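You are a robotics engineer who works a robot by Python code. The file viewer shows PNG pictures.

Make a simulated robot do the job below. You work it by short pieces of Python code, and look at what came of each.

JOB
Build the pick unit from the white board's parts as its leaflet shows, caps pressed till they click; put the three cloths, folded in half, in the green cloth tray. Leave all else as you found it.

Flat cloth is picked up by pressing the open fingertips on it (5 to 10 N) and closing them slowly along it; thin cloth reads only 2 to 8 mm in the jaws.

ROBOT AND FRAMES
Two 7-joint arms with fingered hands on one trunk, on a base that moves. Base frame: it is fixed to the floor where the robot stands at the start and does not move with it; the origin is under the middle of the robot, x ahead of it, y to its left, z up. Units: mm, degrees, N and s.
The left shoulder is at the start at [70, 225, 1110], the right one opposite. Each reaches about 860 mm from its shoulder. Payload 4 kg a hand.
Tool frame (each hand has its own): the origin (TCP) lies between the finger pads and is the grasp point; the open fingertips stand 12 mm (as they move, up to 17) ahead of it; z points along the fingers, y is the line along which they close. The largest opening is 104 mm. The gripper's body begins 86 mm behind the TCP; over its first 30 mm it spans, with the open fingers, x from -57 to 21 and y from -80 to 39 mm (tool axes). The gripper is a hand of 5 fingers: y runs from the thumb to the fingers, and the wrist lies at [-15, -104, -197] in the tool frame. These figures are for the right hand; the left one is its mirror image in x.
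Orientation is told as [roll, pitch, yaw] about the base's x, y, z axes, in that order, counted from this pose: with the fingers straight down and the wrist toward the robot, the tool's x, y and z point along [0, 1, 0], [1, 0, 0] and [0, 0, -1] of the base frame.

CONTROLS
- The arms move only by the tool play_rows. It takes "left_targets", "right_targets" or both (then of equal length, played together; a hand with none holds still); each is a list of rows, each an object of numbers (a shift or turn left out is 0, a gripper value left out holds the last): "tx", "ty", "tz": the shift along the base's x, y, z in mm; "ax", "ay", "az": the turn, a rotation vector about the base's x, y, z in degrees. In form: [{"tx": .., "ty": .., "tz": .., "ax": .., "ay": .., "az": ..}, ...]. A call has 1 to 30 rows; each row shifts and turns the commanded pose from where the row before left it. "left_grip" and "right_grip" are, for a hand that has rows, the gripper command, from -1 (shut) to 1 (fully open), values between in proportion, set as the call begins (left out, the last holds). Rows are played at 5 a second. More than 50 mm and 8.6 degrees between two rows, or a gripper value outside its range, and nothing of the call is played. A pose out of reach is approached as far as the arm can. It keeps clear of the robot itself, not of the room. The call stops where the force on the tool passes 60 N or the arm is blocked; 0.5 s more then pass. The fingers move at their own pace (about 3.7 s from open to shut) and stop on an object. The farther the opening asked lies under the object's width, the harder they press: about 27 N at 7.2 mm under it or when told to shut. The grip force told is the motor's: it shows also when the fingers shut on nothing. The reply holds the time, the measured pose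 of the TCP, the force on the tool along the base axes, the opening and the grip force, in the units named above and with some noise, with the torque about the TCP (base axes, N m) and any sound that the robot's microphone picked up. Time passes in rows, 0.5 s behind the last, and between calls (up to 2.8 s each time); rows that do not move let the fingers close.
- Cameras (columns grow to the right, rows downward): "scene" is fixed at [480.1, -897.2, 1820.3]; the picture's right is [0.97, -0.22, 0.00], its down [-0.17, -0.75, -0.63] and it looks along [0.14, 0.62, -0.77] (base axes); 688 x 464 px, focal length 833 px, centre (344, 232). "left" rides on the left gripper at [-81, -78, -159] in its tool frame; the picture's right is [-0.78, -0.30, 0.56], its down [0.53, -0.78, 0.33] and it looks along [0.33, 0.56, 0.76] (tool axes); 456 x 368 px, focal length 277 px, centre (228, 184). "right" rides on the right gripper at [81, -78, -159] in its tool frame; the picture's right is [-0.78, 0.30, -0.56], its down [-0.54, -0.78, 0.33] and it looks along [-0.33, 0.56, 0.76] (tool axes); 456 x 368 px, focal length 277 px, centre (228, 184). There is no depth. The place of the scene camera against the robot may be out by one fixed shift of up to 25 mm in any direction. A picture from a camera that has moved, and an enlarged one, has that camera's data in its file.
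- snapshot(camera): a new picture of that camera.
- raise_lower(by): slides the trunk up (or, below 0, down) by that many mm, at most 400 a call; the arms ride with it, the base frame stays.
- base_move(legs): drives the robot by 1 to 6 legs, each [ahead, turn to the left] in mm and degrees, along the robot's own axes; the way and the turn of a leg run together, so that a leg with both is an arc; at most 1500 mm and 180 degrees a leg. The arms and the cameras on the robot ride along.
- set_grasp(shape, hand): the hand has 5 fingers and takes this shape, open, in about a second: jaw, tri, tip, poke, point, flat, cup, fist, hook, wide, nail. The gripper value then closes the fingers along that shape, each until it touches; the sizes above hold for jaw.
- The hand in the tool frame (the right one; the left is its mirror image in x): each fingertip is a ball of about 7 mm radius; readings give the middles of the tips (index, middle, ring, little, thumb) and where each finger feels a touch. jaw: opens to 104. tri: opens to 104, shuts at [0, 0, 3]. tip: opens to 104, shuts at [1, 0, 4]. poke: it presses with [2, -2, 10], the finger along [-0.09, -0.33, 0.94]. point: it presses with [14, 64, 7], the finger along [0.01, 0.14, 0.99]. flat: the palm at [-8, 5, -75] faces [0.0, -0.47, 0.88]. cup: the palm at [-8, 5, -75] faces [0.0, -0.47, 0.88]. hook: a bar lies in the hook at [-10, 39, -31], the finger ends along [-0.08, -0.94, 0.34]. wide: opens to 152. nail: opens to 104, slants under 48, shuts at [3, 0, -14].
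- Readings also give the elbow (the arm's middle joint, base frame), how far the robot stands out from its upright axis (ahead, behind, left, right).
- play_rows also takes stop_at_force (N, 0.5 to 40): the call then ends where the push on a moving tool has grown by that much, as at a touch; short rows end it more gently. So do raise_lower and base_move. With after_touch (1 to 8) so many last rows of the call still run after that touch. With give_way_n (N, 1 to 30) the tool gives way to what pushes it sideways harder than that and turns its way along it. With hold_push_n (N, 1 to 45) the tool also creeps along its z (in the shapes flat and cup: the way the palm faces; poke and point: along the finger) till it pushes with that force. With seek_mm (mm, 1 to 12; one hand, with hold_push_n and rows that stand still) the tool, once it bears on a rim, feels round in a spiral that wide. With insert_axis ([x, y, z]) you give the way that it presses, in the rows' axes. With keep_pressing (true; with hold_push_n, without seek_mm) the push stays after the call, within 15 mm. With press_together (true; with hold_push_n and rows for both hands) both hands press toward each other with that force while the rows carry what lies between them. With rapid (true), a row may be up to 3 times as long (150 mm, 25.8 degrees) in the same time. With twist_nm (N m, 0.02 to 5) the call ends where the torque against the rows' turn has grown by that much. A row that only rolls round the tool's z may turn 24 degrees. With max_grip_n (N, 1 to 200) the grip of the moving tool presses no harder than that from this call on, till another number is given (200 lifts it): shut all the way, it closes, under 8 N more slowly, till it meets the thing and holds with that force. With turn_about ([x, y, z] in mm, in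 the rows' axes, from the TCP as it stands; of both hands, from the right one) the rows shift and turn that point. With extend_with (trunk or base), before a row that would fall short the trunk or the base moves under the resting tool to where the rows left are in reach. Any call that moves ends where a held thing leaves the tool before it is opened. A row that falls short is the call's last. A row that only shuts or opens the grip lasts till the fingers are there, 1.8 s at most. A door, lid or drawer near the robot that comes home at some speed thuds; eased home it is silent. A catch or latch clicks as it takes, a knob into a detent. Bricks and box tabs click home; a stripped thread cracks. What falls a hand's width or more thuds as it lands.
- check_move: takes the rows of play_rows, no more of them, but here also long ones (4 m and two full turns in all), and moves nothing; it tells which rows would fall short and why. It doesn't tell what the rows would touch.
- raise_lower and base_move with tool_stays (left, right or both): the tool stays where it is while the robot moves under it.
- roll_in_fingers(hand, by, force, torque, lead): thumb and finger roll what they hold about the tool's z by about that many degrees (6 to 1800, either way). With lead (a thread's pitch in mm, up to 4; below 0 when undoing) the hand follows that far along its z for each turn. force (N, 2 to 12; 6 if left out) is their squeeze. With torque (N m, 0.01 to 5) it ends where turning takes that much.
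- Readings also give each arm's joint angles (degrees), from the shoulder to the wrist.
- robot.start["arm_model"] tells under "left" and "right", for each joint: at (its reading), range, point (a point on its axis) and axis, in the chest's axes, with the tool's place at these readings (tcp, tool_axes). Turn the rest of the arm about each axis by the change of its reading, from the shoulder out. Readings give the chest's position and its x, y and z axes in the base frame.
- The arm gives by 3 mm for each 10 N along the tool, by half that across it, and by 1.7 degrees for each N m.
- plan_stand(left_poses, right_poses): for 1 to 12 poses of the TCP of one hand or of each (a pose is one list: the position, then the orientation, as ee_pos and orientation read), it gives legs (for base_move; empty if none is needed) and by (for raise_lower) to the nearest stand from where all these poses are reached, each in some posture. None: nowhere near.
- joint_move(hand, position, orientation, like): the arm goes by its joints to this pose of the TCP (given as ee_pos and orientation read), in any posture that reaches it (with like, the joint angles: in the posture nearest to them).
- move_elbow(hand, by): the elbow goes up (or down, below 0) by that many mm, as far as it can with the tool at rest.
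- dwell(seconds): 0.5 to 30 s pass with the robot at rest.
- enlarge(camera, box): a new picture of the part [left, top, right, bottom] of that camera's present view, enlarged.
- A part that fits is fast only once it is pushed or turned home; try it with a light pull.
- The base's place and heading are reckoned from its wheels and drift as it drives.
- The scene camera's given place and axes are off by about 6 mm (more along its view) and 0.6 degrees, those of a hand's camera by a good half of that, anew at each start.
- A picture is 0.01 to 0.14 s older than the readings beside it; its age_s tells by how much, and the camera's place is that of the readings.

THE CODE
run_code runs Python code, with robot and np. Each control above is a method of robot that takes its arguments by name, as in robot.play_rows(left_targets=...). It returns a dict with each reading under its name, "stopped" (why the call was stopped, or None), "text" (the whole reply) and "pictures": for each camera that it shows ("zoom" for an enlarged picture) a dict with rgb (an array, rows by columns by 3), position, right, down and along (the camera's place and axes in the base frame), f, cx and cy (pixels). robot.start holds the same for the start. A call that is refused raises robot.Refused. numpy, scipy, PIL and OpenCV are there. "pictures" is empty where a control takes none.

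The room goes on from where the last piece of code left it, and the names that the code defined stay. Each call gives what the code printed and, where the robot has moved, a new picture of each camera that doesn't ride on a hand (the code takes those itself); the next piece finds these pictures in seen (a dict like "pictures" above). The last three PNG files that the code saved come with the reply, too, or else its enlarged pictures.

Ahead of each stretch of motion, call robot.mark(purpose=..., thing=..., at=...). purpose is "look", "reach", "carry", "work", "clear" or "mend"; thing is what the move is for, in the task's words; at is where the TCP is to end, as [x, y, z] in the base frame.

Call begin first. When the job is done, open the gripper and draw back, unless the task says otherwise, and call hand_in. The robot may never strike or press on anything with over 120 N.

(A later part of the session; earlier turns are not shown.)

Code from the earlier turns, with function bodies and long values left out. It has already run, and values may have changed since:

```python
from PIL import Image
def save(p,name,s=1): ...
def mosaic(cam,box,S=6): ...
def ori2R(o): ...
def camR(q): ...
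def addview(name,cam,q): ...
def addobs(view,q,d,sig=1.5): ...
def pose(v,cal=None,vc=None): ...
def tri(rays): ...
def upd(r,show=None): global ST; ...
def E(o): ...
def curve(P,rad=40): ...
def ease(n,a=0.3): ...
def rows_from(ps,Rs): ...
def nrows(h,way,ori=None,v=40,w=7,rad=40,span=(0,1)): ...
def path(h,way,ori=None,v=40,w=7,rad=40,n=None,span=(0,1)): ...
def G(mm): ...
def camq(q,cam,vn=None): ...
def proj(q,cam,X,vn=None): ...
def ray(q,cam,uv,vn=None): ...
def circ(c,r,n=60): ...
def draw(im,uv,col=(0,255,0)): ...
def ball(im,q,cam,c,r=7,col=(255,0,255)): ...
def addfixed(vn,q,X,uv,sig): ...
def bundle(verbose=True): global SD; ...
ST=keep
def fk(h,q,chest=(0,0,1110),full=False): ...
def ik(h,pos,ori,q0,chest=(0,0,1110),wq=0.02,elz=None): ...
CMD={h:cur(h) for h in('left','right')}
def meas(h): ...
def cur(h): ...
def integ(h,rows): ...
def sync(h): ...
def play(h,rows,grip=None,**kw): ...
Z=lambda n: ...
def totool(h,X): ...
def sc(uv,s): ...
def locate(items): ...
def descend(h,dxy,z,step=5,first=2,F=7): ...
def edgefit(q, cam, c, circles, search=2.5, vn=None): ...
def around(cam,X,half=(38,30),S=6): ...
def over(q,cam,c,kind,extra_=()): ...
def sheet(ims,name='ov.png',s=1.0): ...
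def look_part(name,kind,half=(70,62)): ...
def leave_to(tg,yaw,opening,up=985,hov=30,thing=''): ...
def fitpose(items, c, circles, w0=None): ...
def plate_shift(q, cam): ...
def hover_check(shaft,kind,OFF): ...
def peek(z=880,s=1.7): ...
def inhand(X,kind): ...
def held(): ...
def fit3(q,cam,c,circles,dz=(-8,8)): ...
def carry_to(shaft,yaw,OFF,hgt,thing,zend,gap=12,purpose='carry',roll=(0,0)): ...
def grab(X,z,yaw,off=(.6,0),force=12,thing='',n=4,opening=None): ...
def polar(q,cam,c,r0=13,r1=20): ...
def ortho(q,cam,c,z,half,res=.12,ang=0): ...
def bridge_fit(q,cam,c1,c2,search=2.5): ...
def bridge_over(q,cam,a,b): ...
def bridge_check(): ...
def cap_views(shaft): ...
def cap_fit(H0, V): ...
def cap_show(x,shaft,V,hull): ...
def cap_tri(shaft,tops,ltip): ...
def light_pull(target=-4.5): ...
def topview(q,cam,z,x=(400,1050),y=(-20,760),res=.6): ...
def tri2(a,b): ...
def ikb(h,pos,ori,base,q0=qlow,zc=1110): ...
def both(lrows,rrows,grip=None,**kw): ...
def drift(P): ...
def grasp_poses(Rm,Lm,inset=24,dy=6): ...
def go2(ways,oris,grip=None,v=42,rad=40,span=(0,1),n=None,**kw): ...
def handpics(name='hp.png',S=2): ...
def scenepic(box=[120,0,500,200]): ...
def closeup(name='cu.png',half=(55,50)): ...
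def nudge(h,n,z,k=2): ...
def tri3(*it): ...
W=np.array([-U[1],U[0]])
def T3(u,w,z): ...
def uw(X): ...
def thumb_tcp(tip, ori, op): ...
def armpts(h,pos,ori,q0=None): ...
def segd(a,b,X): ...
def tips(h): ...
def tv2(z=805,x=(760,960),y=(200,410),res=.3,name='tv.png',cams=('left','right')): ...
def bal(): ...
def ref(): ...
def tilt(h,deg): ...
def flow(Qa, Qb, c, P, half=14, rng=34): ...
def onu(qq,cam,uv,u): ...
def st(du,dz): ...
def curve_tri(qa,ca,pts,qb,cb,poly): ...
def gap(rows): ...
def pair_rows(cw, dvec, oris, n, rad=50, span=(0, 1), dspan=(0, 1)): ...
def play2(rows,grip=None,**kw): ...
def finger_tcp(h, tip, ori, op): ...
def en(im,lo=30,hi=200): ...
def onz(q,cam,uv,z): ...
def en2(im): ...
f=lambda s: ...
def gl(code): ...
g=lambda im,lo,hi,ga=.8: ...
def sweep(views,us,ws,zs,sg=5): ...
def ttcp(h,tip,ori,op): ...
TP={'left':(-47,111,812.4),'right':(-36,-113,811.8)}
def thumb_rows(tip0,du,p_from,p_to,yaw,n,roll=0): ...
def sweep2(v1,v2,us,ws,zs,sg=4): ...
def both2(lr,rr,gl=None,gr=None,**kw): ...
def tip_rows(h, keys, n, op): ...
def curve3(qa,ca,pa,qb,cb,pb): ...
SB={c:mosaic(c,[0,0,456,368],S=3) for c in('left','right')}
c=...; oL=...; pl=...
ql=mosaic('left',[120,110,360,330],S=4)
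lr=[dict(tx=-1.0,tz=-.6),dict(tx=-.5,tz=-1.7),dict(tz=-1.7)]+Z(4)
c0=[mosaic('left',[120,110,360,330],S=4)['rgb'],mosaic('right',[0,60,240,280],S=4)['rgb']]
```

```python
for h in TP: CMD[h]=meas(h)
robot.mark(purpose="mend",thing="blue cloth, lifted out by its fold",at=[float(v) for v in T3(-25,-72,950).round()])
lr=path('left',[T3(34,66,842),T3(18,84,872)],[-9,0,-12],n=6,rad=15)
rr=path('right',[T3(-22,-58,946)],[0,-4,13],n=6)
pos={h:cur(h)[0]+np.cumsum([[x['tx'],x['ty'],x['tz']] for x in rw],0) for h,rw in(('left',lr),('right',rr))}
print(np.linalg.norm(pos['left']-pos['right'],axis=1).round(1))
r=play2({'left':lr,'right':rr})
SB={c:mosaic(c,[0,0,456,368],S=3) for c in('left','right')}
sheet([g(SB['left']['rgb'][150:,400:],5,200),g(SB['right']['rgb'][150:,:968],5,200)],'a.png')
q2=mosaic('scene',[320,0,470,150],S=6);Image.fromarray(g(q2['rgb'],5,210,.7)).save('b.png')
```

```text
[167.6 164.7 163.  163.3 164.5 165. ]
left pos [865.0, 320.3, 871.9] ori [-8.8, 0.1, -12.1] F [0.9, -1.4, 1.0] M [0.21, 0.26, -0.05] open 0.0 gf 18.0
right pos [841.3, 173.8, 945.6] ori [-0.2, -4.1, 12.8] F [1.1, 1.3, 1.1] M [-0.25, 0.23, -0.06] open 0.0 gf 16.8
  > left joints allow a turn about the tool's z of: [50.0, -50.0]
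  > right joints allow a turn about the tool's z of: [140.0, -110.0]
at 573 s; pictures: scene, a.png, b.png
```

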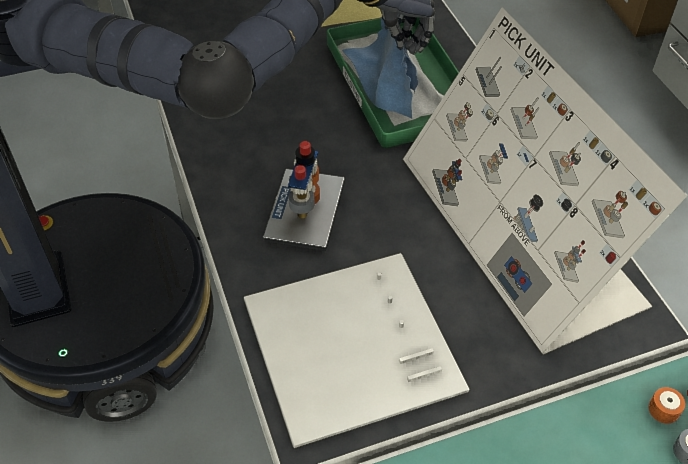

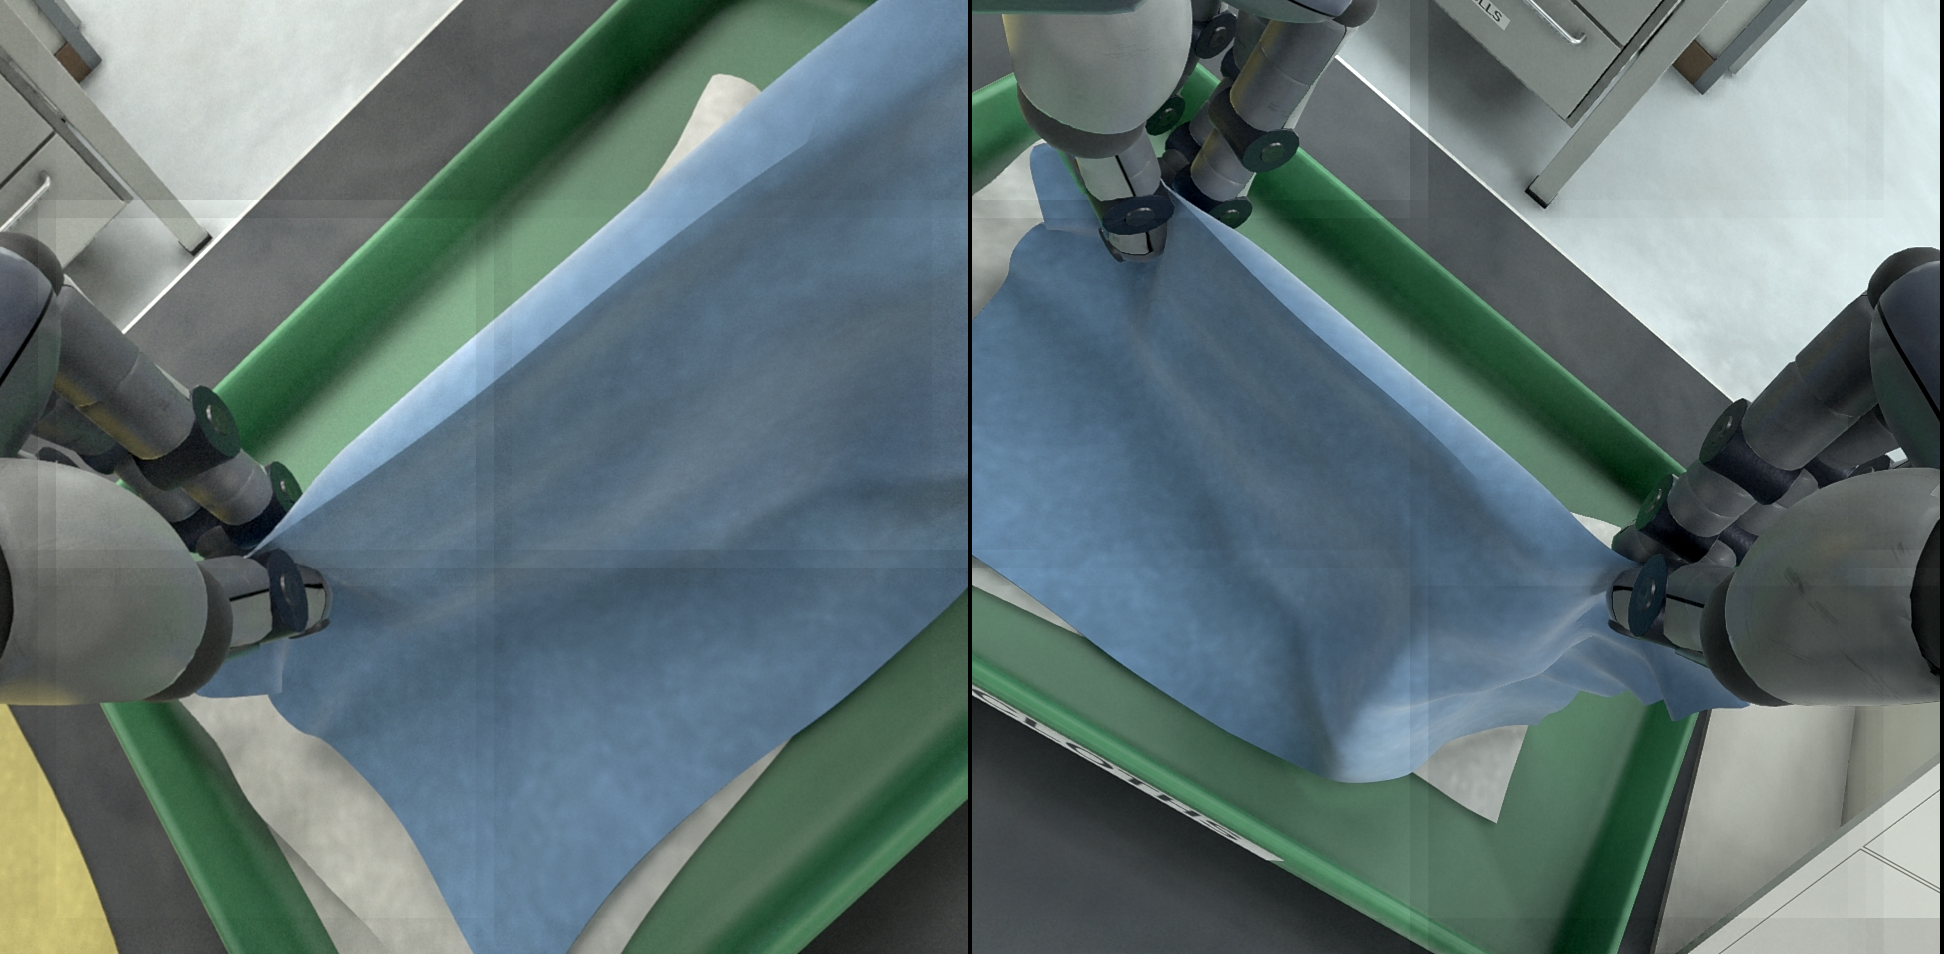

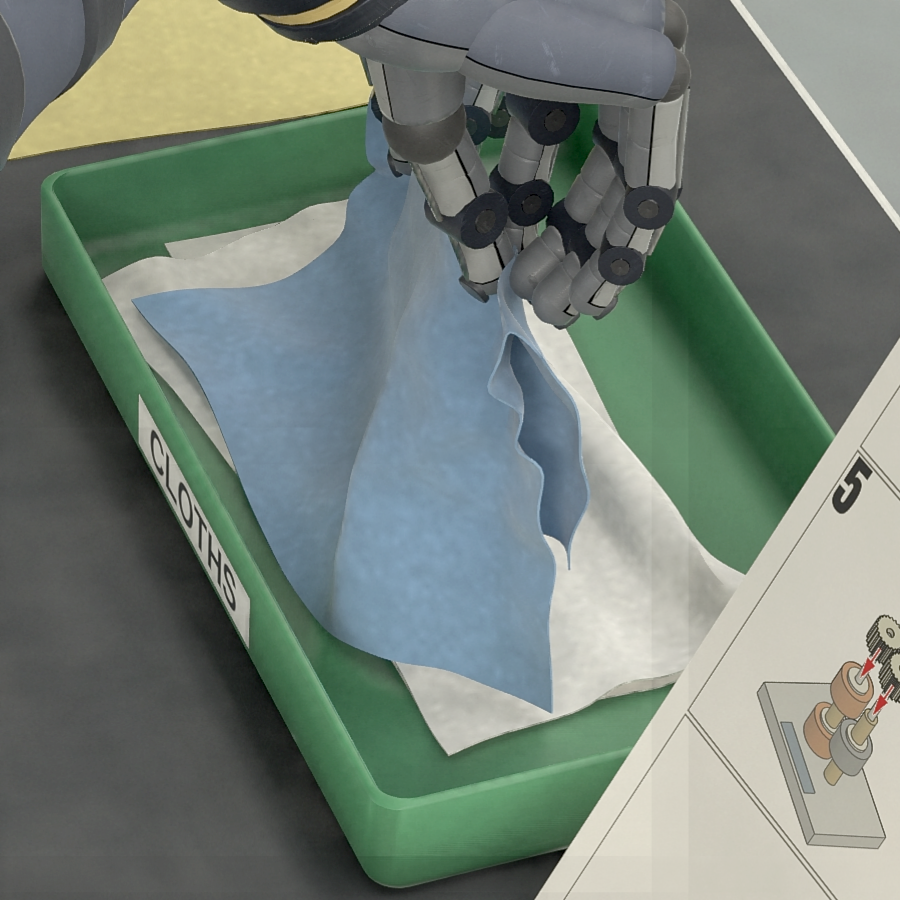

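```python
for h in TP: CMD[h]=meas(h)
end=T3(-150,45,972)
oris={'left':[-7,-4,-9],'right':[2,-4,15]}
rows=pair_rows([T3(-25,14,965),T3(-70,22,985),end],np.r_[W*167,0],oris,n=11,rad=35,span=(.1,.8),dspan=(0,.55))
pos={h:cur(h)[0]+np.cumsum([[x['tx'],x['ty'],x['tz']] for x in rows[h]],0) for h in rows}
print([(tuple(uw(a)),round(a[2]),tuple(uw(b)),round(b[2])) for a,b in zip(pos['left'],pos['right'])][1::2])
r=play2(rows)
```

```text
[((np.float64(9.7), np.float64(88.0)), 890, (np.float64(-24.9), np.float64(-61.0)), 955), ((np.float64(-19.0), np.float64(96.0)), 943, (np.float64(-37.2), np.float64(-65.9)), 977), ((np.float64(-70.9), np.float64(106.5)), 981, (np.float64(-70.9), np.float64(-60.5)), 981), ((np.float64(-118.0), np.float64(119.3)), 977, (np.float64(-118.0), np.float64(-47.7)), 977), ((np.float64(-146.4), np.float64(127.5)), 973, (np.float64(-146.4), np.float64(-39.5)), 973)]
left pos [693.3, 344.4, 972.3] ori [-7.3, -3.9, -8.9] F [0.5, -1.5, 0.1] M [0.2, 0.15, 0.14] open 0.0 gf 18.3
right pos [711.7, 180.0, 972.0] ori [1.9, -3.9, 15.0] F [2.0, 2.3, 1.3] M [-0.09, 0.38, 0.0] open 0.0 gf 16.3
  > left joints allow a turn about the tool's z of: [210.0, -130.0]
  > right joints allow a turn about the tool's z of: [130.0, -210.0]
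at 576 s; pictures: scene
```

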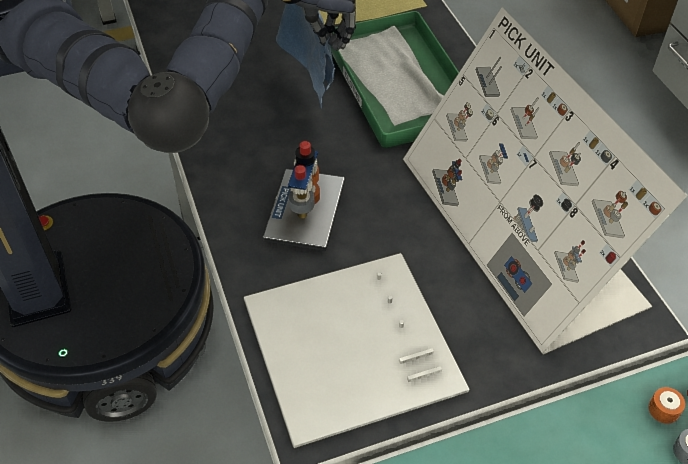

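```python
SB={c:mosaic(c,[0,0,456,368],S=3) for c in('left','right')}
sheet([g(SB['left']['rgb'][150:,400:],5,200),g(SB['right']['rgb'][150:,:968],5,200)],'a.png')
q2=mosaic('scene',[270,0,470,150],S=6);Image.fromarray(g(q2['rgb'],5,210,.7)).save('b.png')
```

```text
at 576 s; pictures: a.png, b.png
```

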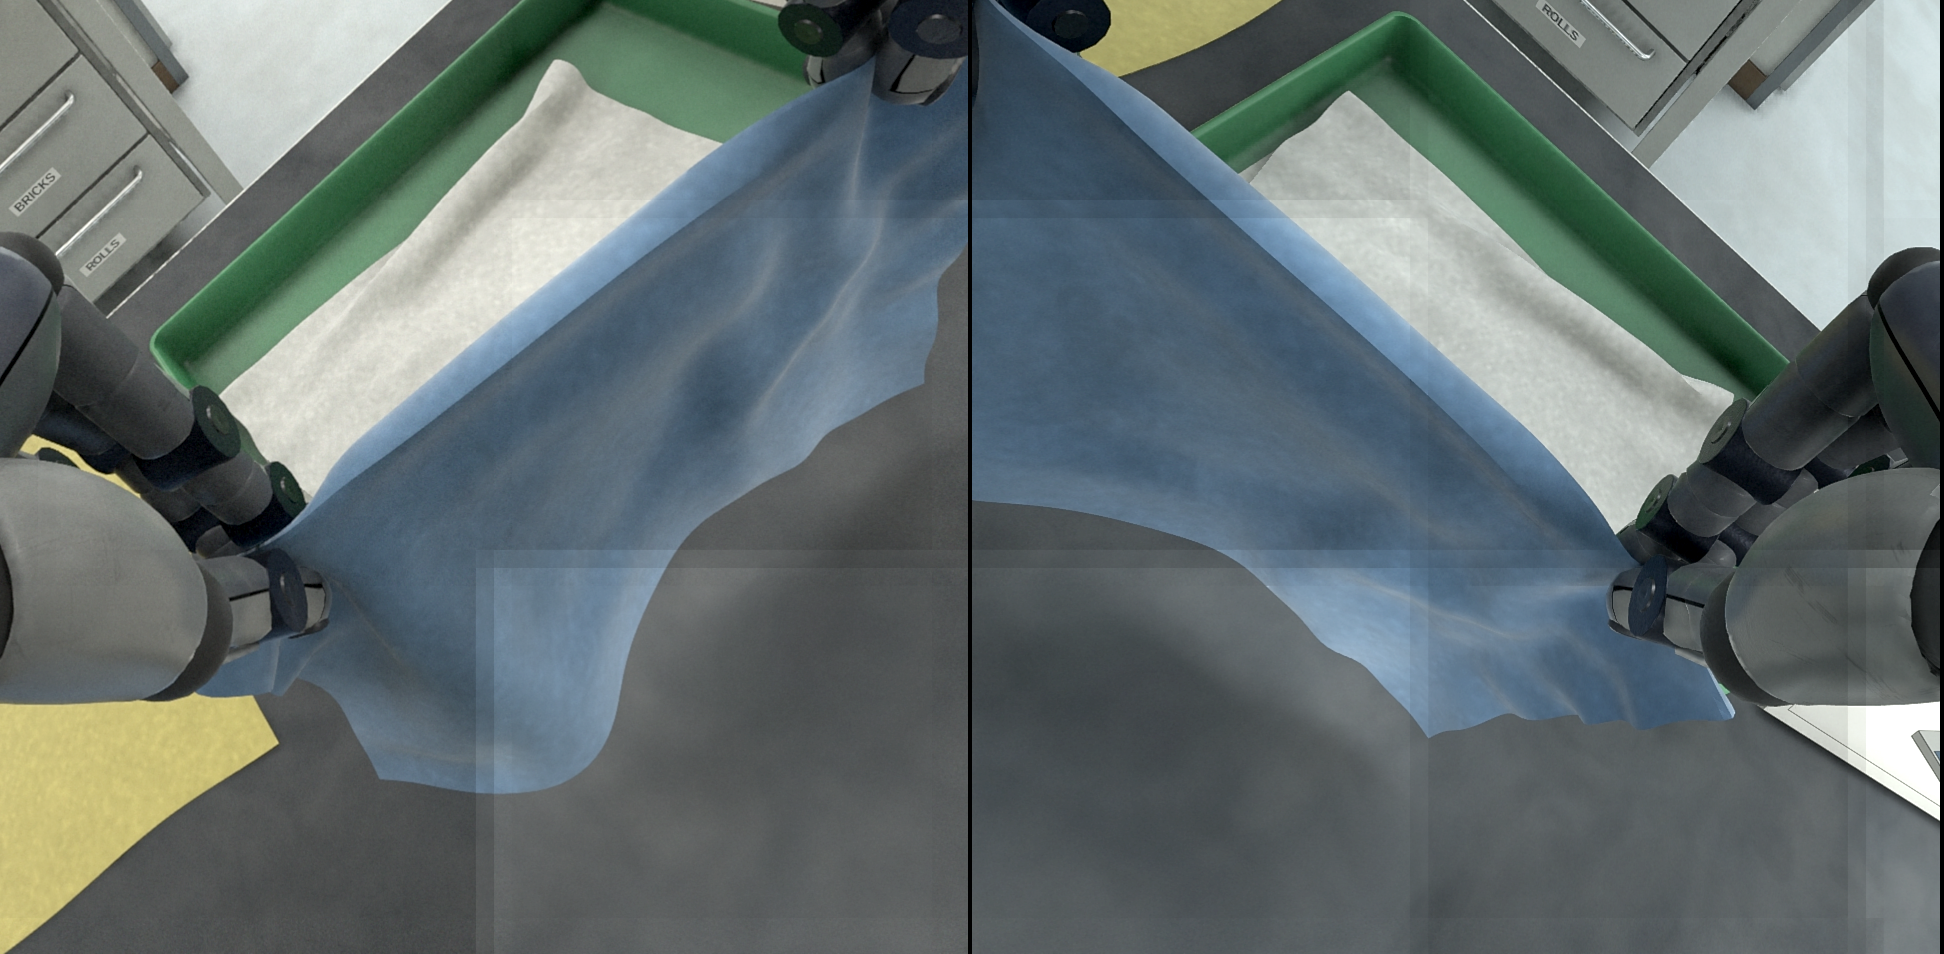

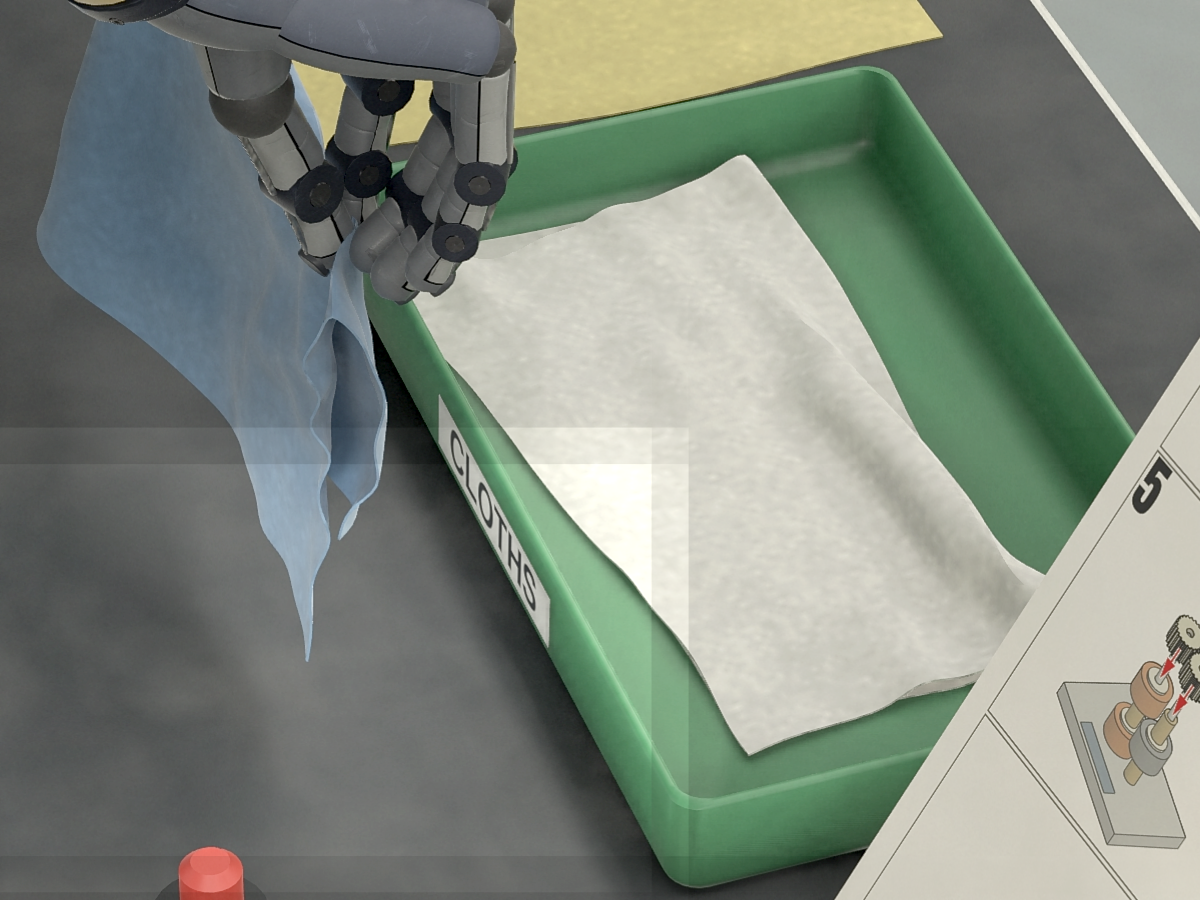

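```python
X,e=tri3((SB['right'],'right',(1428-972,738+150)),(q2,'scene',(307,661)));print('near R',X,e)
print('near L',[onz(SB['left'],'left',(379+400,779+150),z).round() for z in (830,845)],'flute',[onz(SB['left'],'left',(570+400,778+150),z).round() for z in (830,845)])
for h in TP: CMD[h]=meas(h)
def pair_way(pts,half,ang=3.0):
    w_=np.array([-np.sin(np.radians(ang)),np.cos(np.radians(ang)),0]);return {'left':[np.array(p,float)+w_*half for p in pts],'right':[np.array(p,float)-w_*half for p in pts]}
w1=pair_way([[610,320,975],[556,345,958],[578,345,932],[622,345,913],[662,345,892],[692,345,850],[706,345,822]],83.5,1.0)
oris={'left':[-7,3,-13],'right':[2,3,11]}
for h in w1:
    for p in w1[h][1:3]:
        q,e,P=armpts(h,p,oris[h]);print(h,np.round(q),round(e,1),round(np.linalg.norm(P[5]-P[1])))
rows={h:path(h,w1[h],oris[h],rad=25,n=22,span=(0,.35)) for h in w1}
pos={h:cur(h)[0]+np.cumsum([[x['tx'],x['ty'],x['tz']] for x in rows[h]],0) for h in rows}
print(np.linalg.norm(pos['left']-pos['right'],axis=1).round(0))
print(robot.check_move(left_targets=rows['left'],right_targets=rows['right'])['text'])
```

```text
near R [693. 166. 830.] [0.3, 0.3]
near L [array([684., 392., 830.]), array([679., 387., 845.])] flute [array([652., 334., 830.]), array([649., 332., 845.])]
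left [ 89.  37. -78. 136.  65. -86.  81.] 0.0 277
left [ 86.  37. -81. 133.  60. -82.  79.] 0.0 295
right [108.  50. -95. 143.  72. -84.  90.] 5.7 242
right [100.  52. -94. 142.  62. -83.  89.] 0.0 246
[166. 166. 166. 167. 168. 169. 170. 171. 170. 170. 167. 167. 167. 167. 167. 167. 167. 167. 167. 167. 167. 167.]
every row is in reach
left fingertips at the last pose, as now bent (base frame): [[707.0, 423.0, 817.0], [711.0, 438.0, 816.0], [711.0, 456.0, 818.0], [716.0, 472.0, 829.0], [698.0, 431.0, 818.0]]
right fingertips at the last pose, as now bent (base frame): [[709.0, 265.0, 818.0], [711.0, 251.0, 818.0], [712.0, 234.0, 821.0], [719.0, 219.0, 832.0], [700.0, 258.0, 818.0]]
at 576 s; pictures: scene
```

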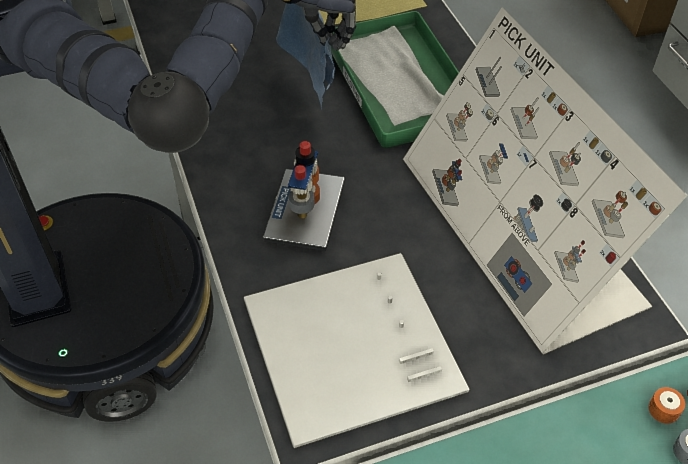

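```python
an=np.radians(1.5);dv=np.array([-np.sin(an),np.cos(an),0])*167
oris={'left':[-7,4,-13],'right':[2,4,11]}
r1=pair_rows([[620,325,976],[566,352,960]],dv,oris,n=6,rad=30)
CM={h:CMD[h] for h in CMD}
# second stretch planned from the end of the first
for h in r1: integ(h,r1[h])
oris2={'left':[-7,-12,-13],'right':[2,-12,11]}
r2=pair_rows([[578,351,936],[620,346,916],[658,341,893],[686,337,852],[699,335,826]],dv,oris2,n=13,rad=25,span=(.4,1))
CMD.update(CM)
rows={h:r1[h]+r2[h] for h in r1}
robot.mark(purpose="mend",thing="blue cloth, laid on the table to refold it",at=[701,252,826])
r=play2(rows)
SB={c:mosaic(c,[0,0,456,368],S=3) for c in('left','right')}
sheet([g(SB['left']['rgb'][150:,400:],5,200),g(SB['right']['rgb'][150:,:968],5,200)],'a.png')
q2=mosaic('scene',[200,0,400,150],S=6);Image.fromarray(g(q2['rgb'],5,210,.7)).save('b.png')
```

```text
left pos [697.1, 418.3, 825.8] ori [-6.9, -12.1, -12.9] F [1.0, -1.4, 0.1] M [0.12, 0.16, 0.1] open 0.0 gf 17.3
right pos [700.6, 251.7, 825.9] ori [2.2, -12.2, 11.4] F [-0.5, 3.7, 0.7] M [-0.31, -0.09, -0.2] open 0.0 gf 16.2
  > left joints allow a turn about the tool's z of: [40.0, -110.0]
  > right joints allow a turn about the tool's z of: [100.0, -50.0]
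at 580 s; pictures: scene, a.png, b.png
```

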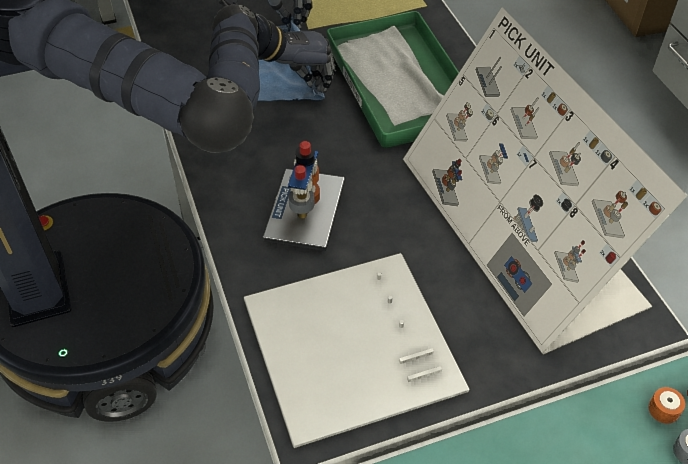

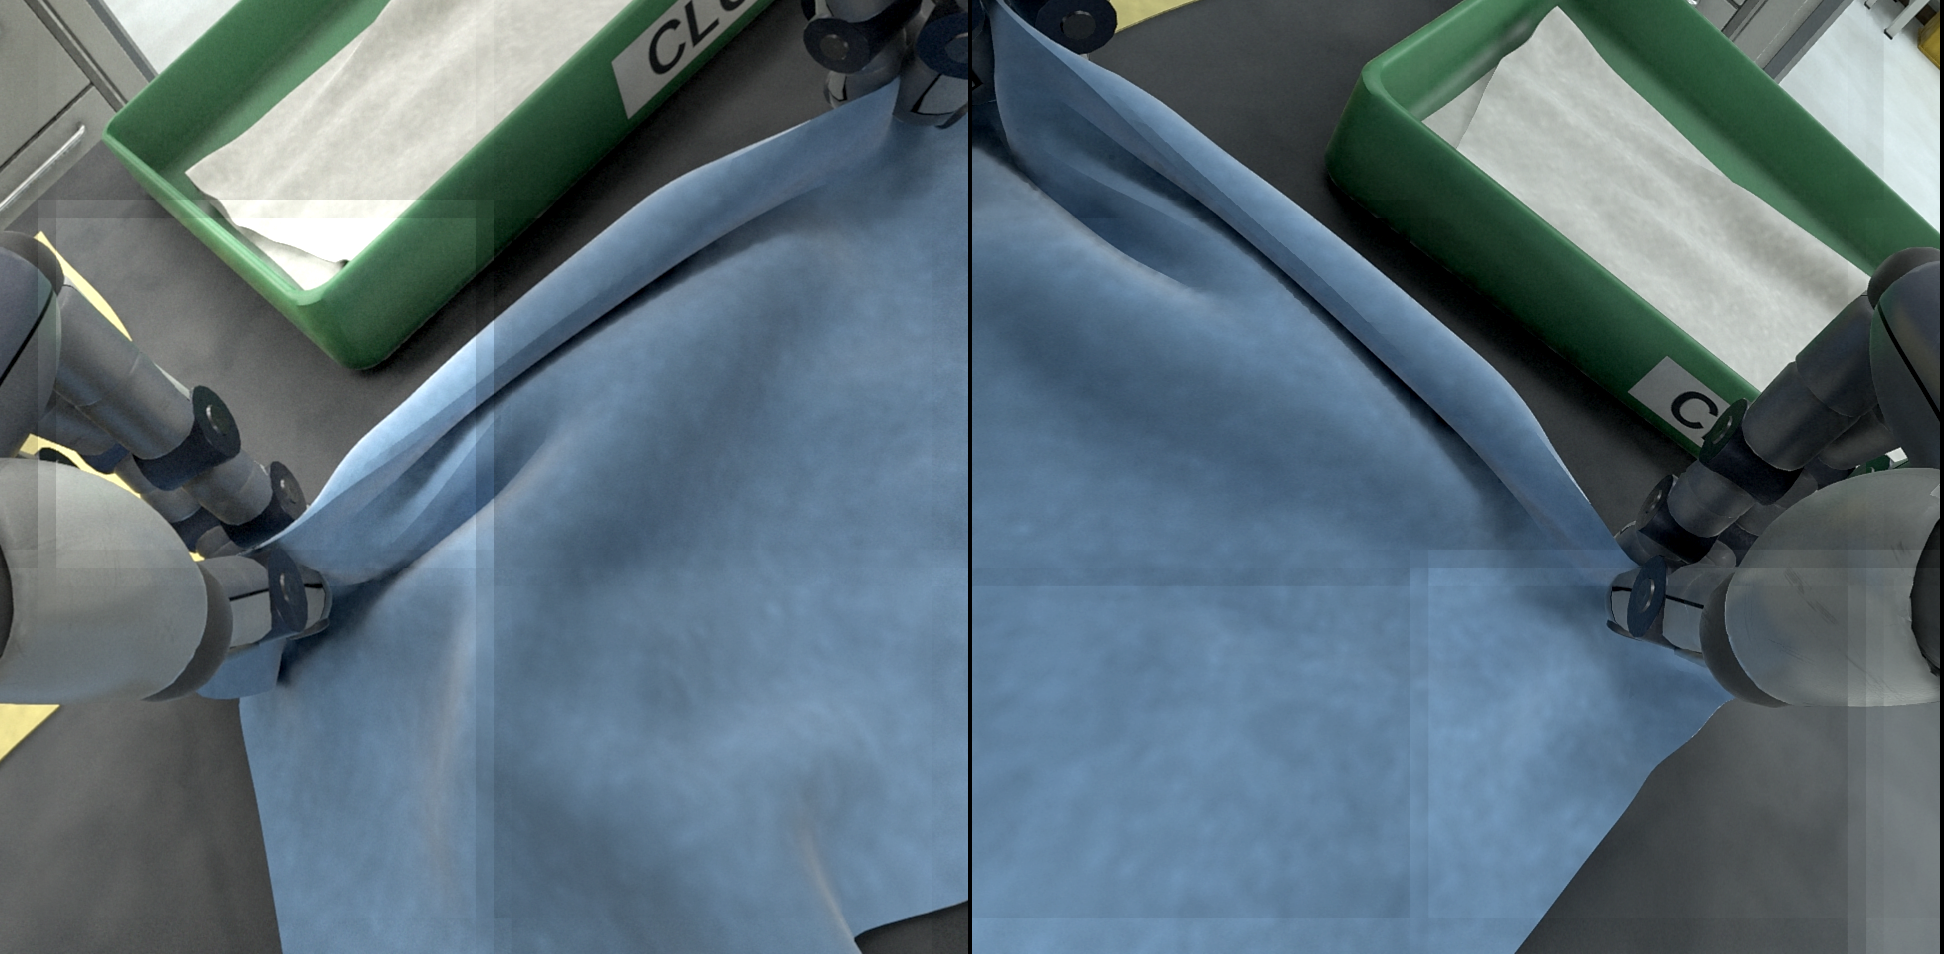

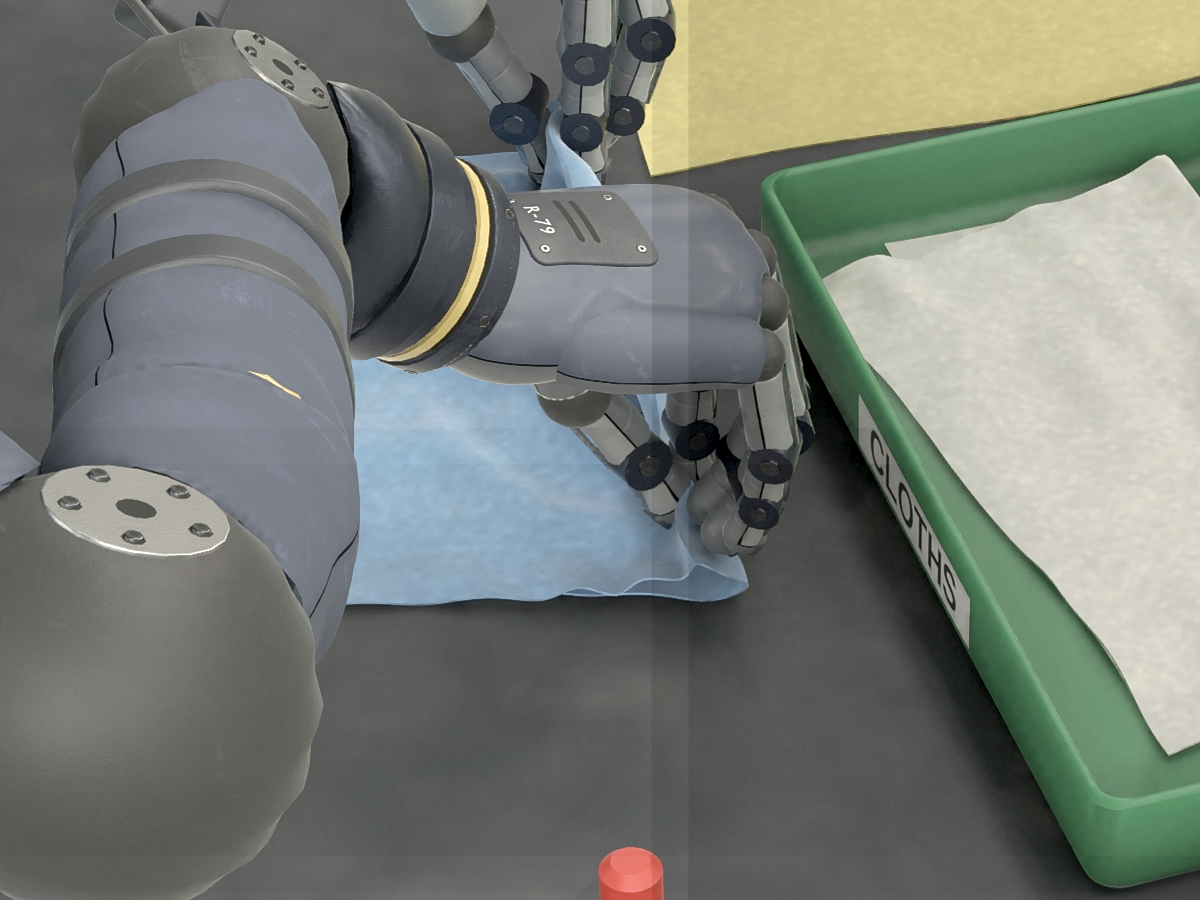

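```python
handpics()
save(mosaic('scene',[120,0,500,260],S=4),'sp.png')
```

```text
at 580 s; pictures: hp.png, sp.png
```

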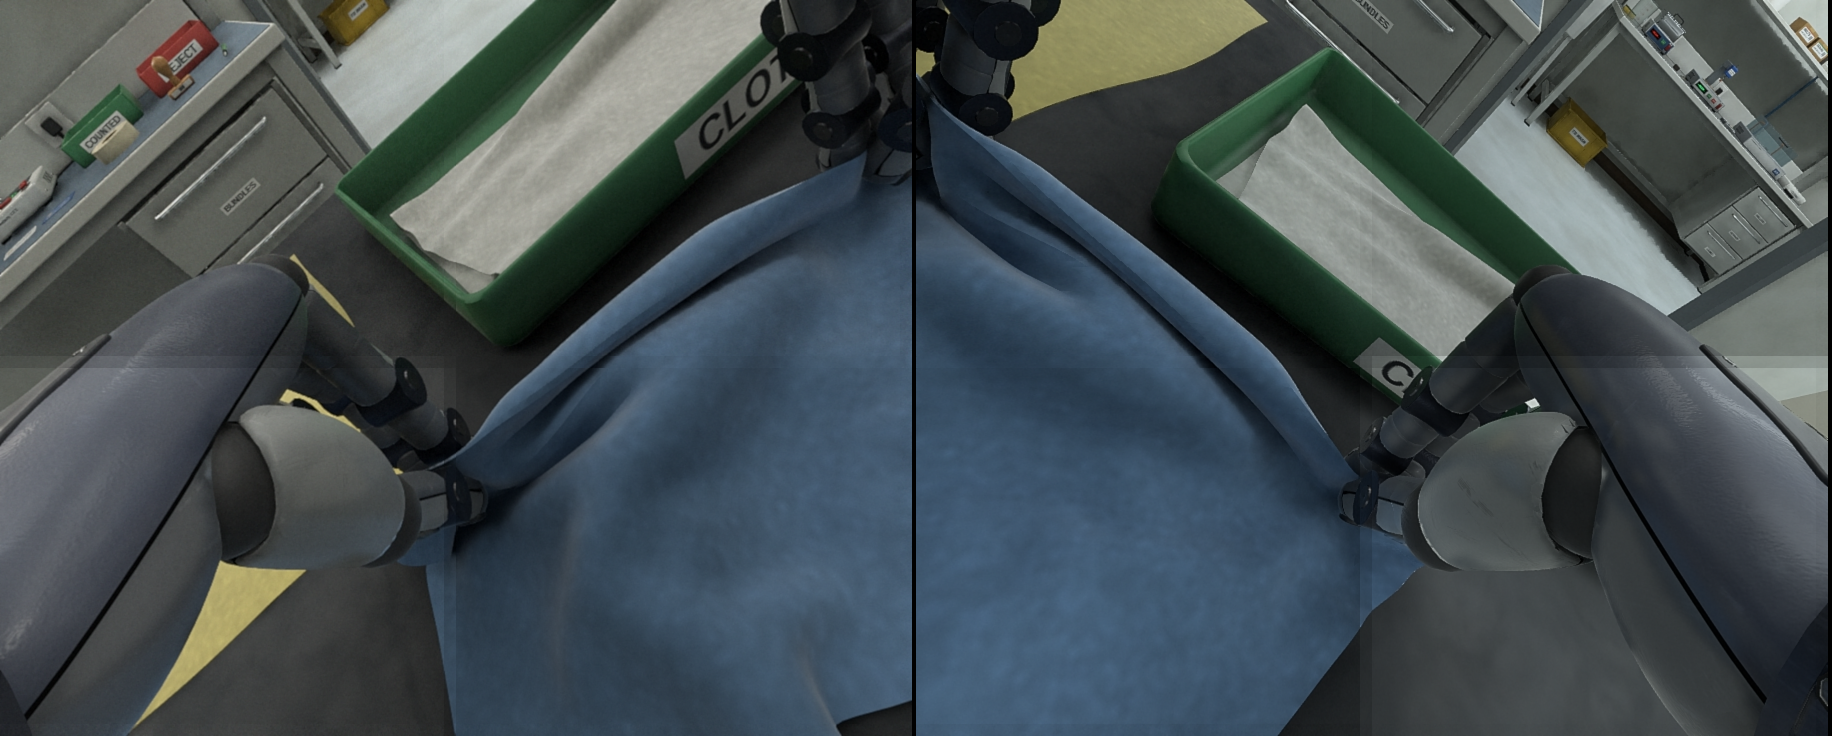

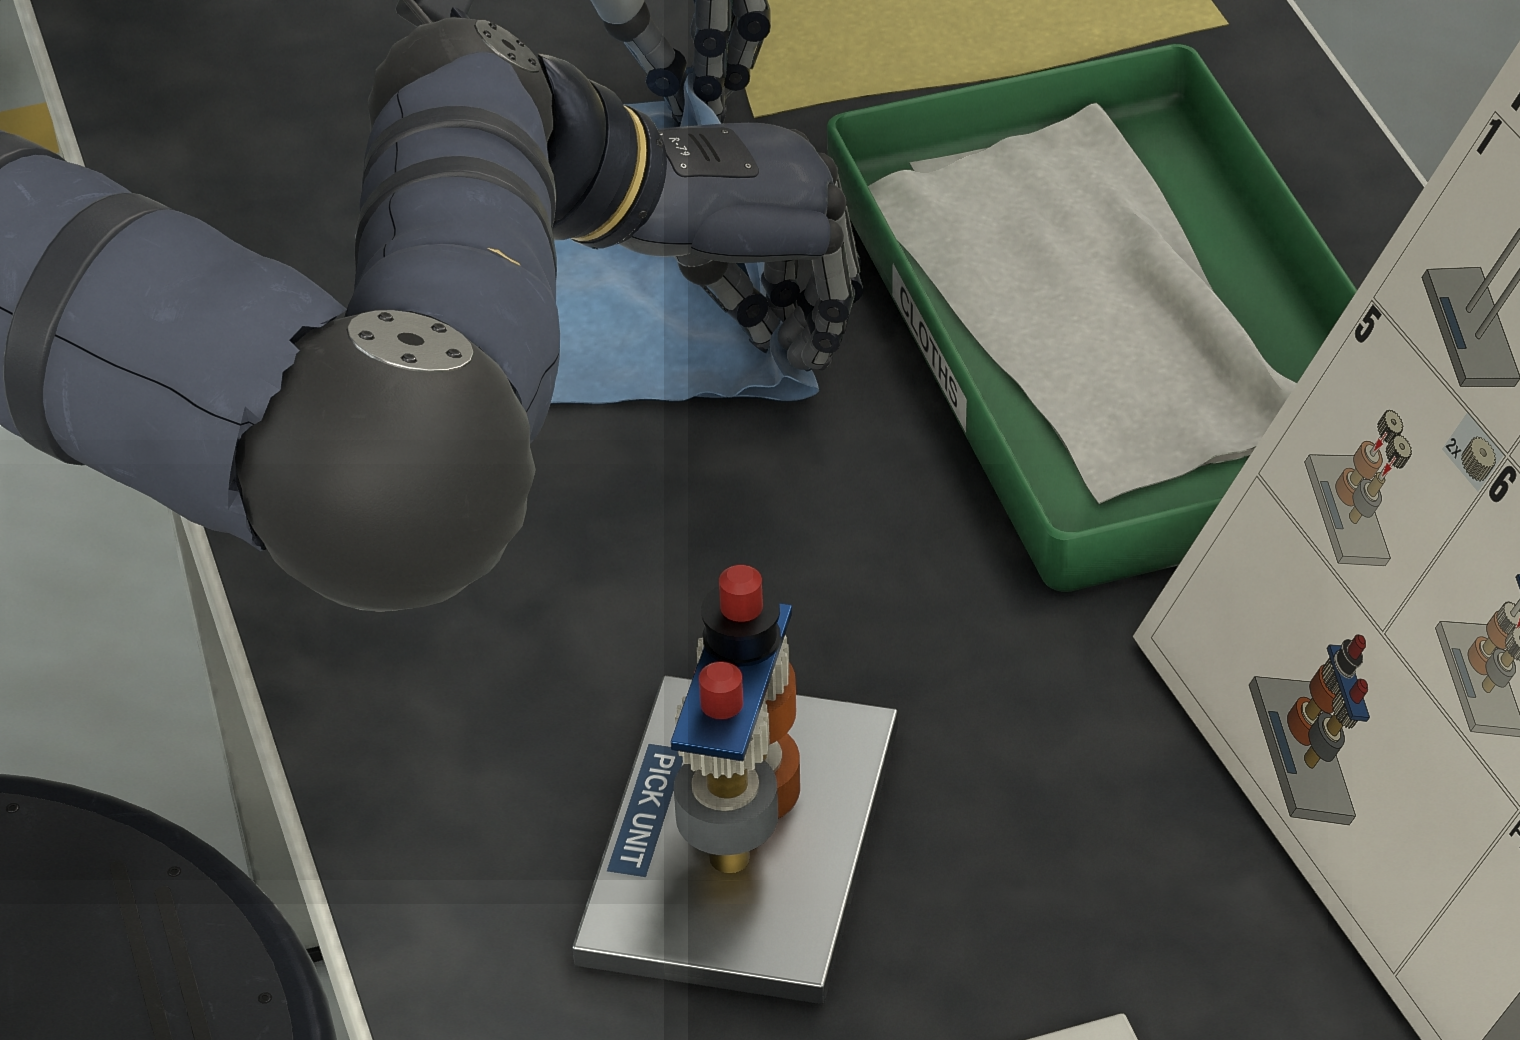

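```python
for h in('left','right'): print(h,cur(h)[0],ST[h+'_opening'],tips(h)[[0,1,2,4]])
robot.mark(purpose='clear',thing='blue cloth',at=[705,335,875])
rows={h:[{'tx':2.0},{'tx':2.0},{'tx':1.0,'tz':2.0}]+[{'tz':float(x)} for x in np.diff(ease(4))*48] for h in('left','right')}
play2(rows,G(18))
handpics()
save(mosaic('scene',[120,0,500,260],S=4),'sp.png')
```

```text
left [697.1 418.3 825.8] 0.0 [[700.8 412.4 822.3]
 [704.1 427.9 821.5]
 [703.7 445.4 821.6]
 [691.1 420.8 820.7]]
right [701.19 251.53 826.  ] 0.0 [[702.9 255.  822.8]
 [704.5 241.5 821.6]
 [705.7 224.  825. ]
 [694.  248.  819.6]]
left pos [701.7, 418.5, 875.6] ori [-6.9, -12.2, -12.9] F [0.1, -0.5, 0.4] M [0.07, 0.13, -0.03] open 19.4 gf 0.0
right pos [706.0, 250.8, 875.8] ori [2.2, -12.2, 11.4] F [0.0, 1.4, -0.2] M [-0.07, -0.23, -0.15] open 19.0 gf 0.0
  > left joints allow a turn about the tool's z of: [40.0, -110.0]
  > right joints allow a turn about the tool's z of: [100.0, -50.0]
at 582 s; pictures: scene, hp.png, sp.png
```

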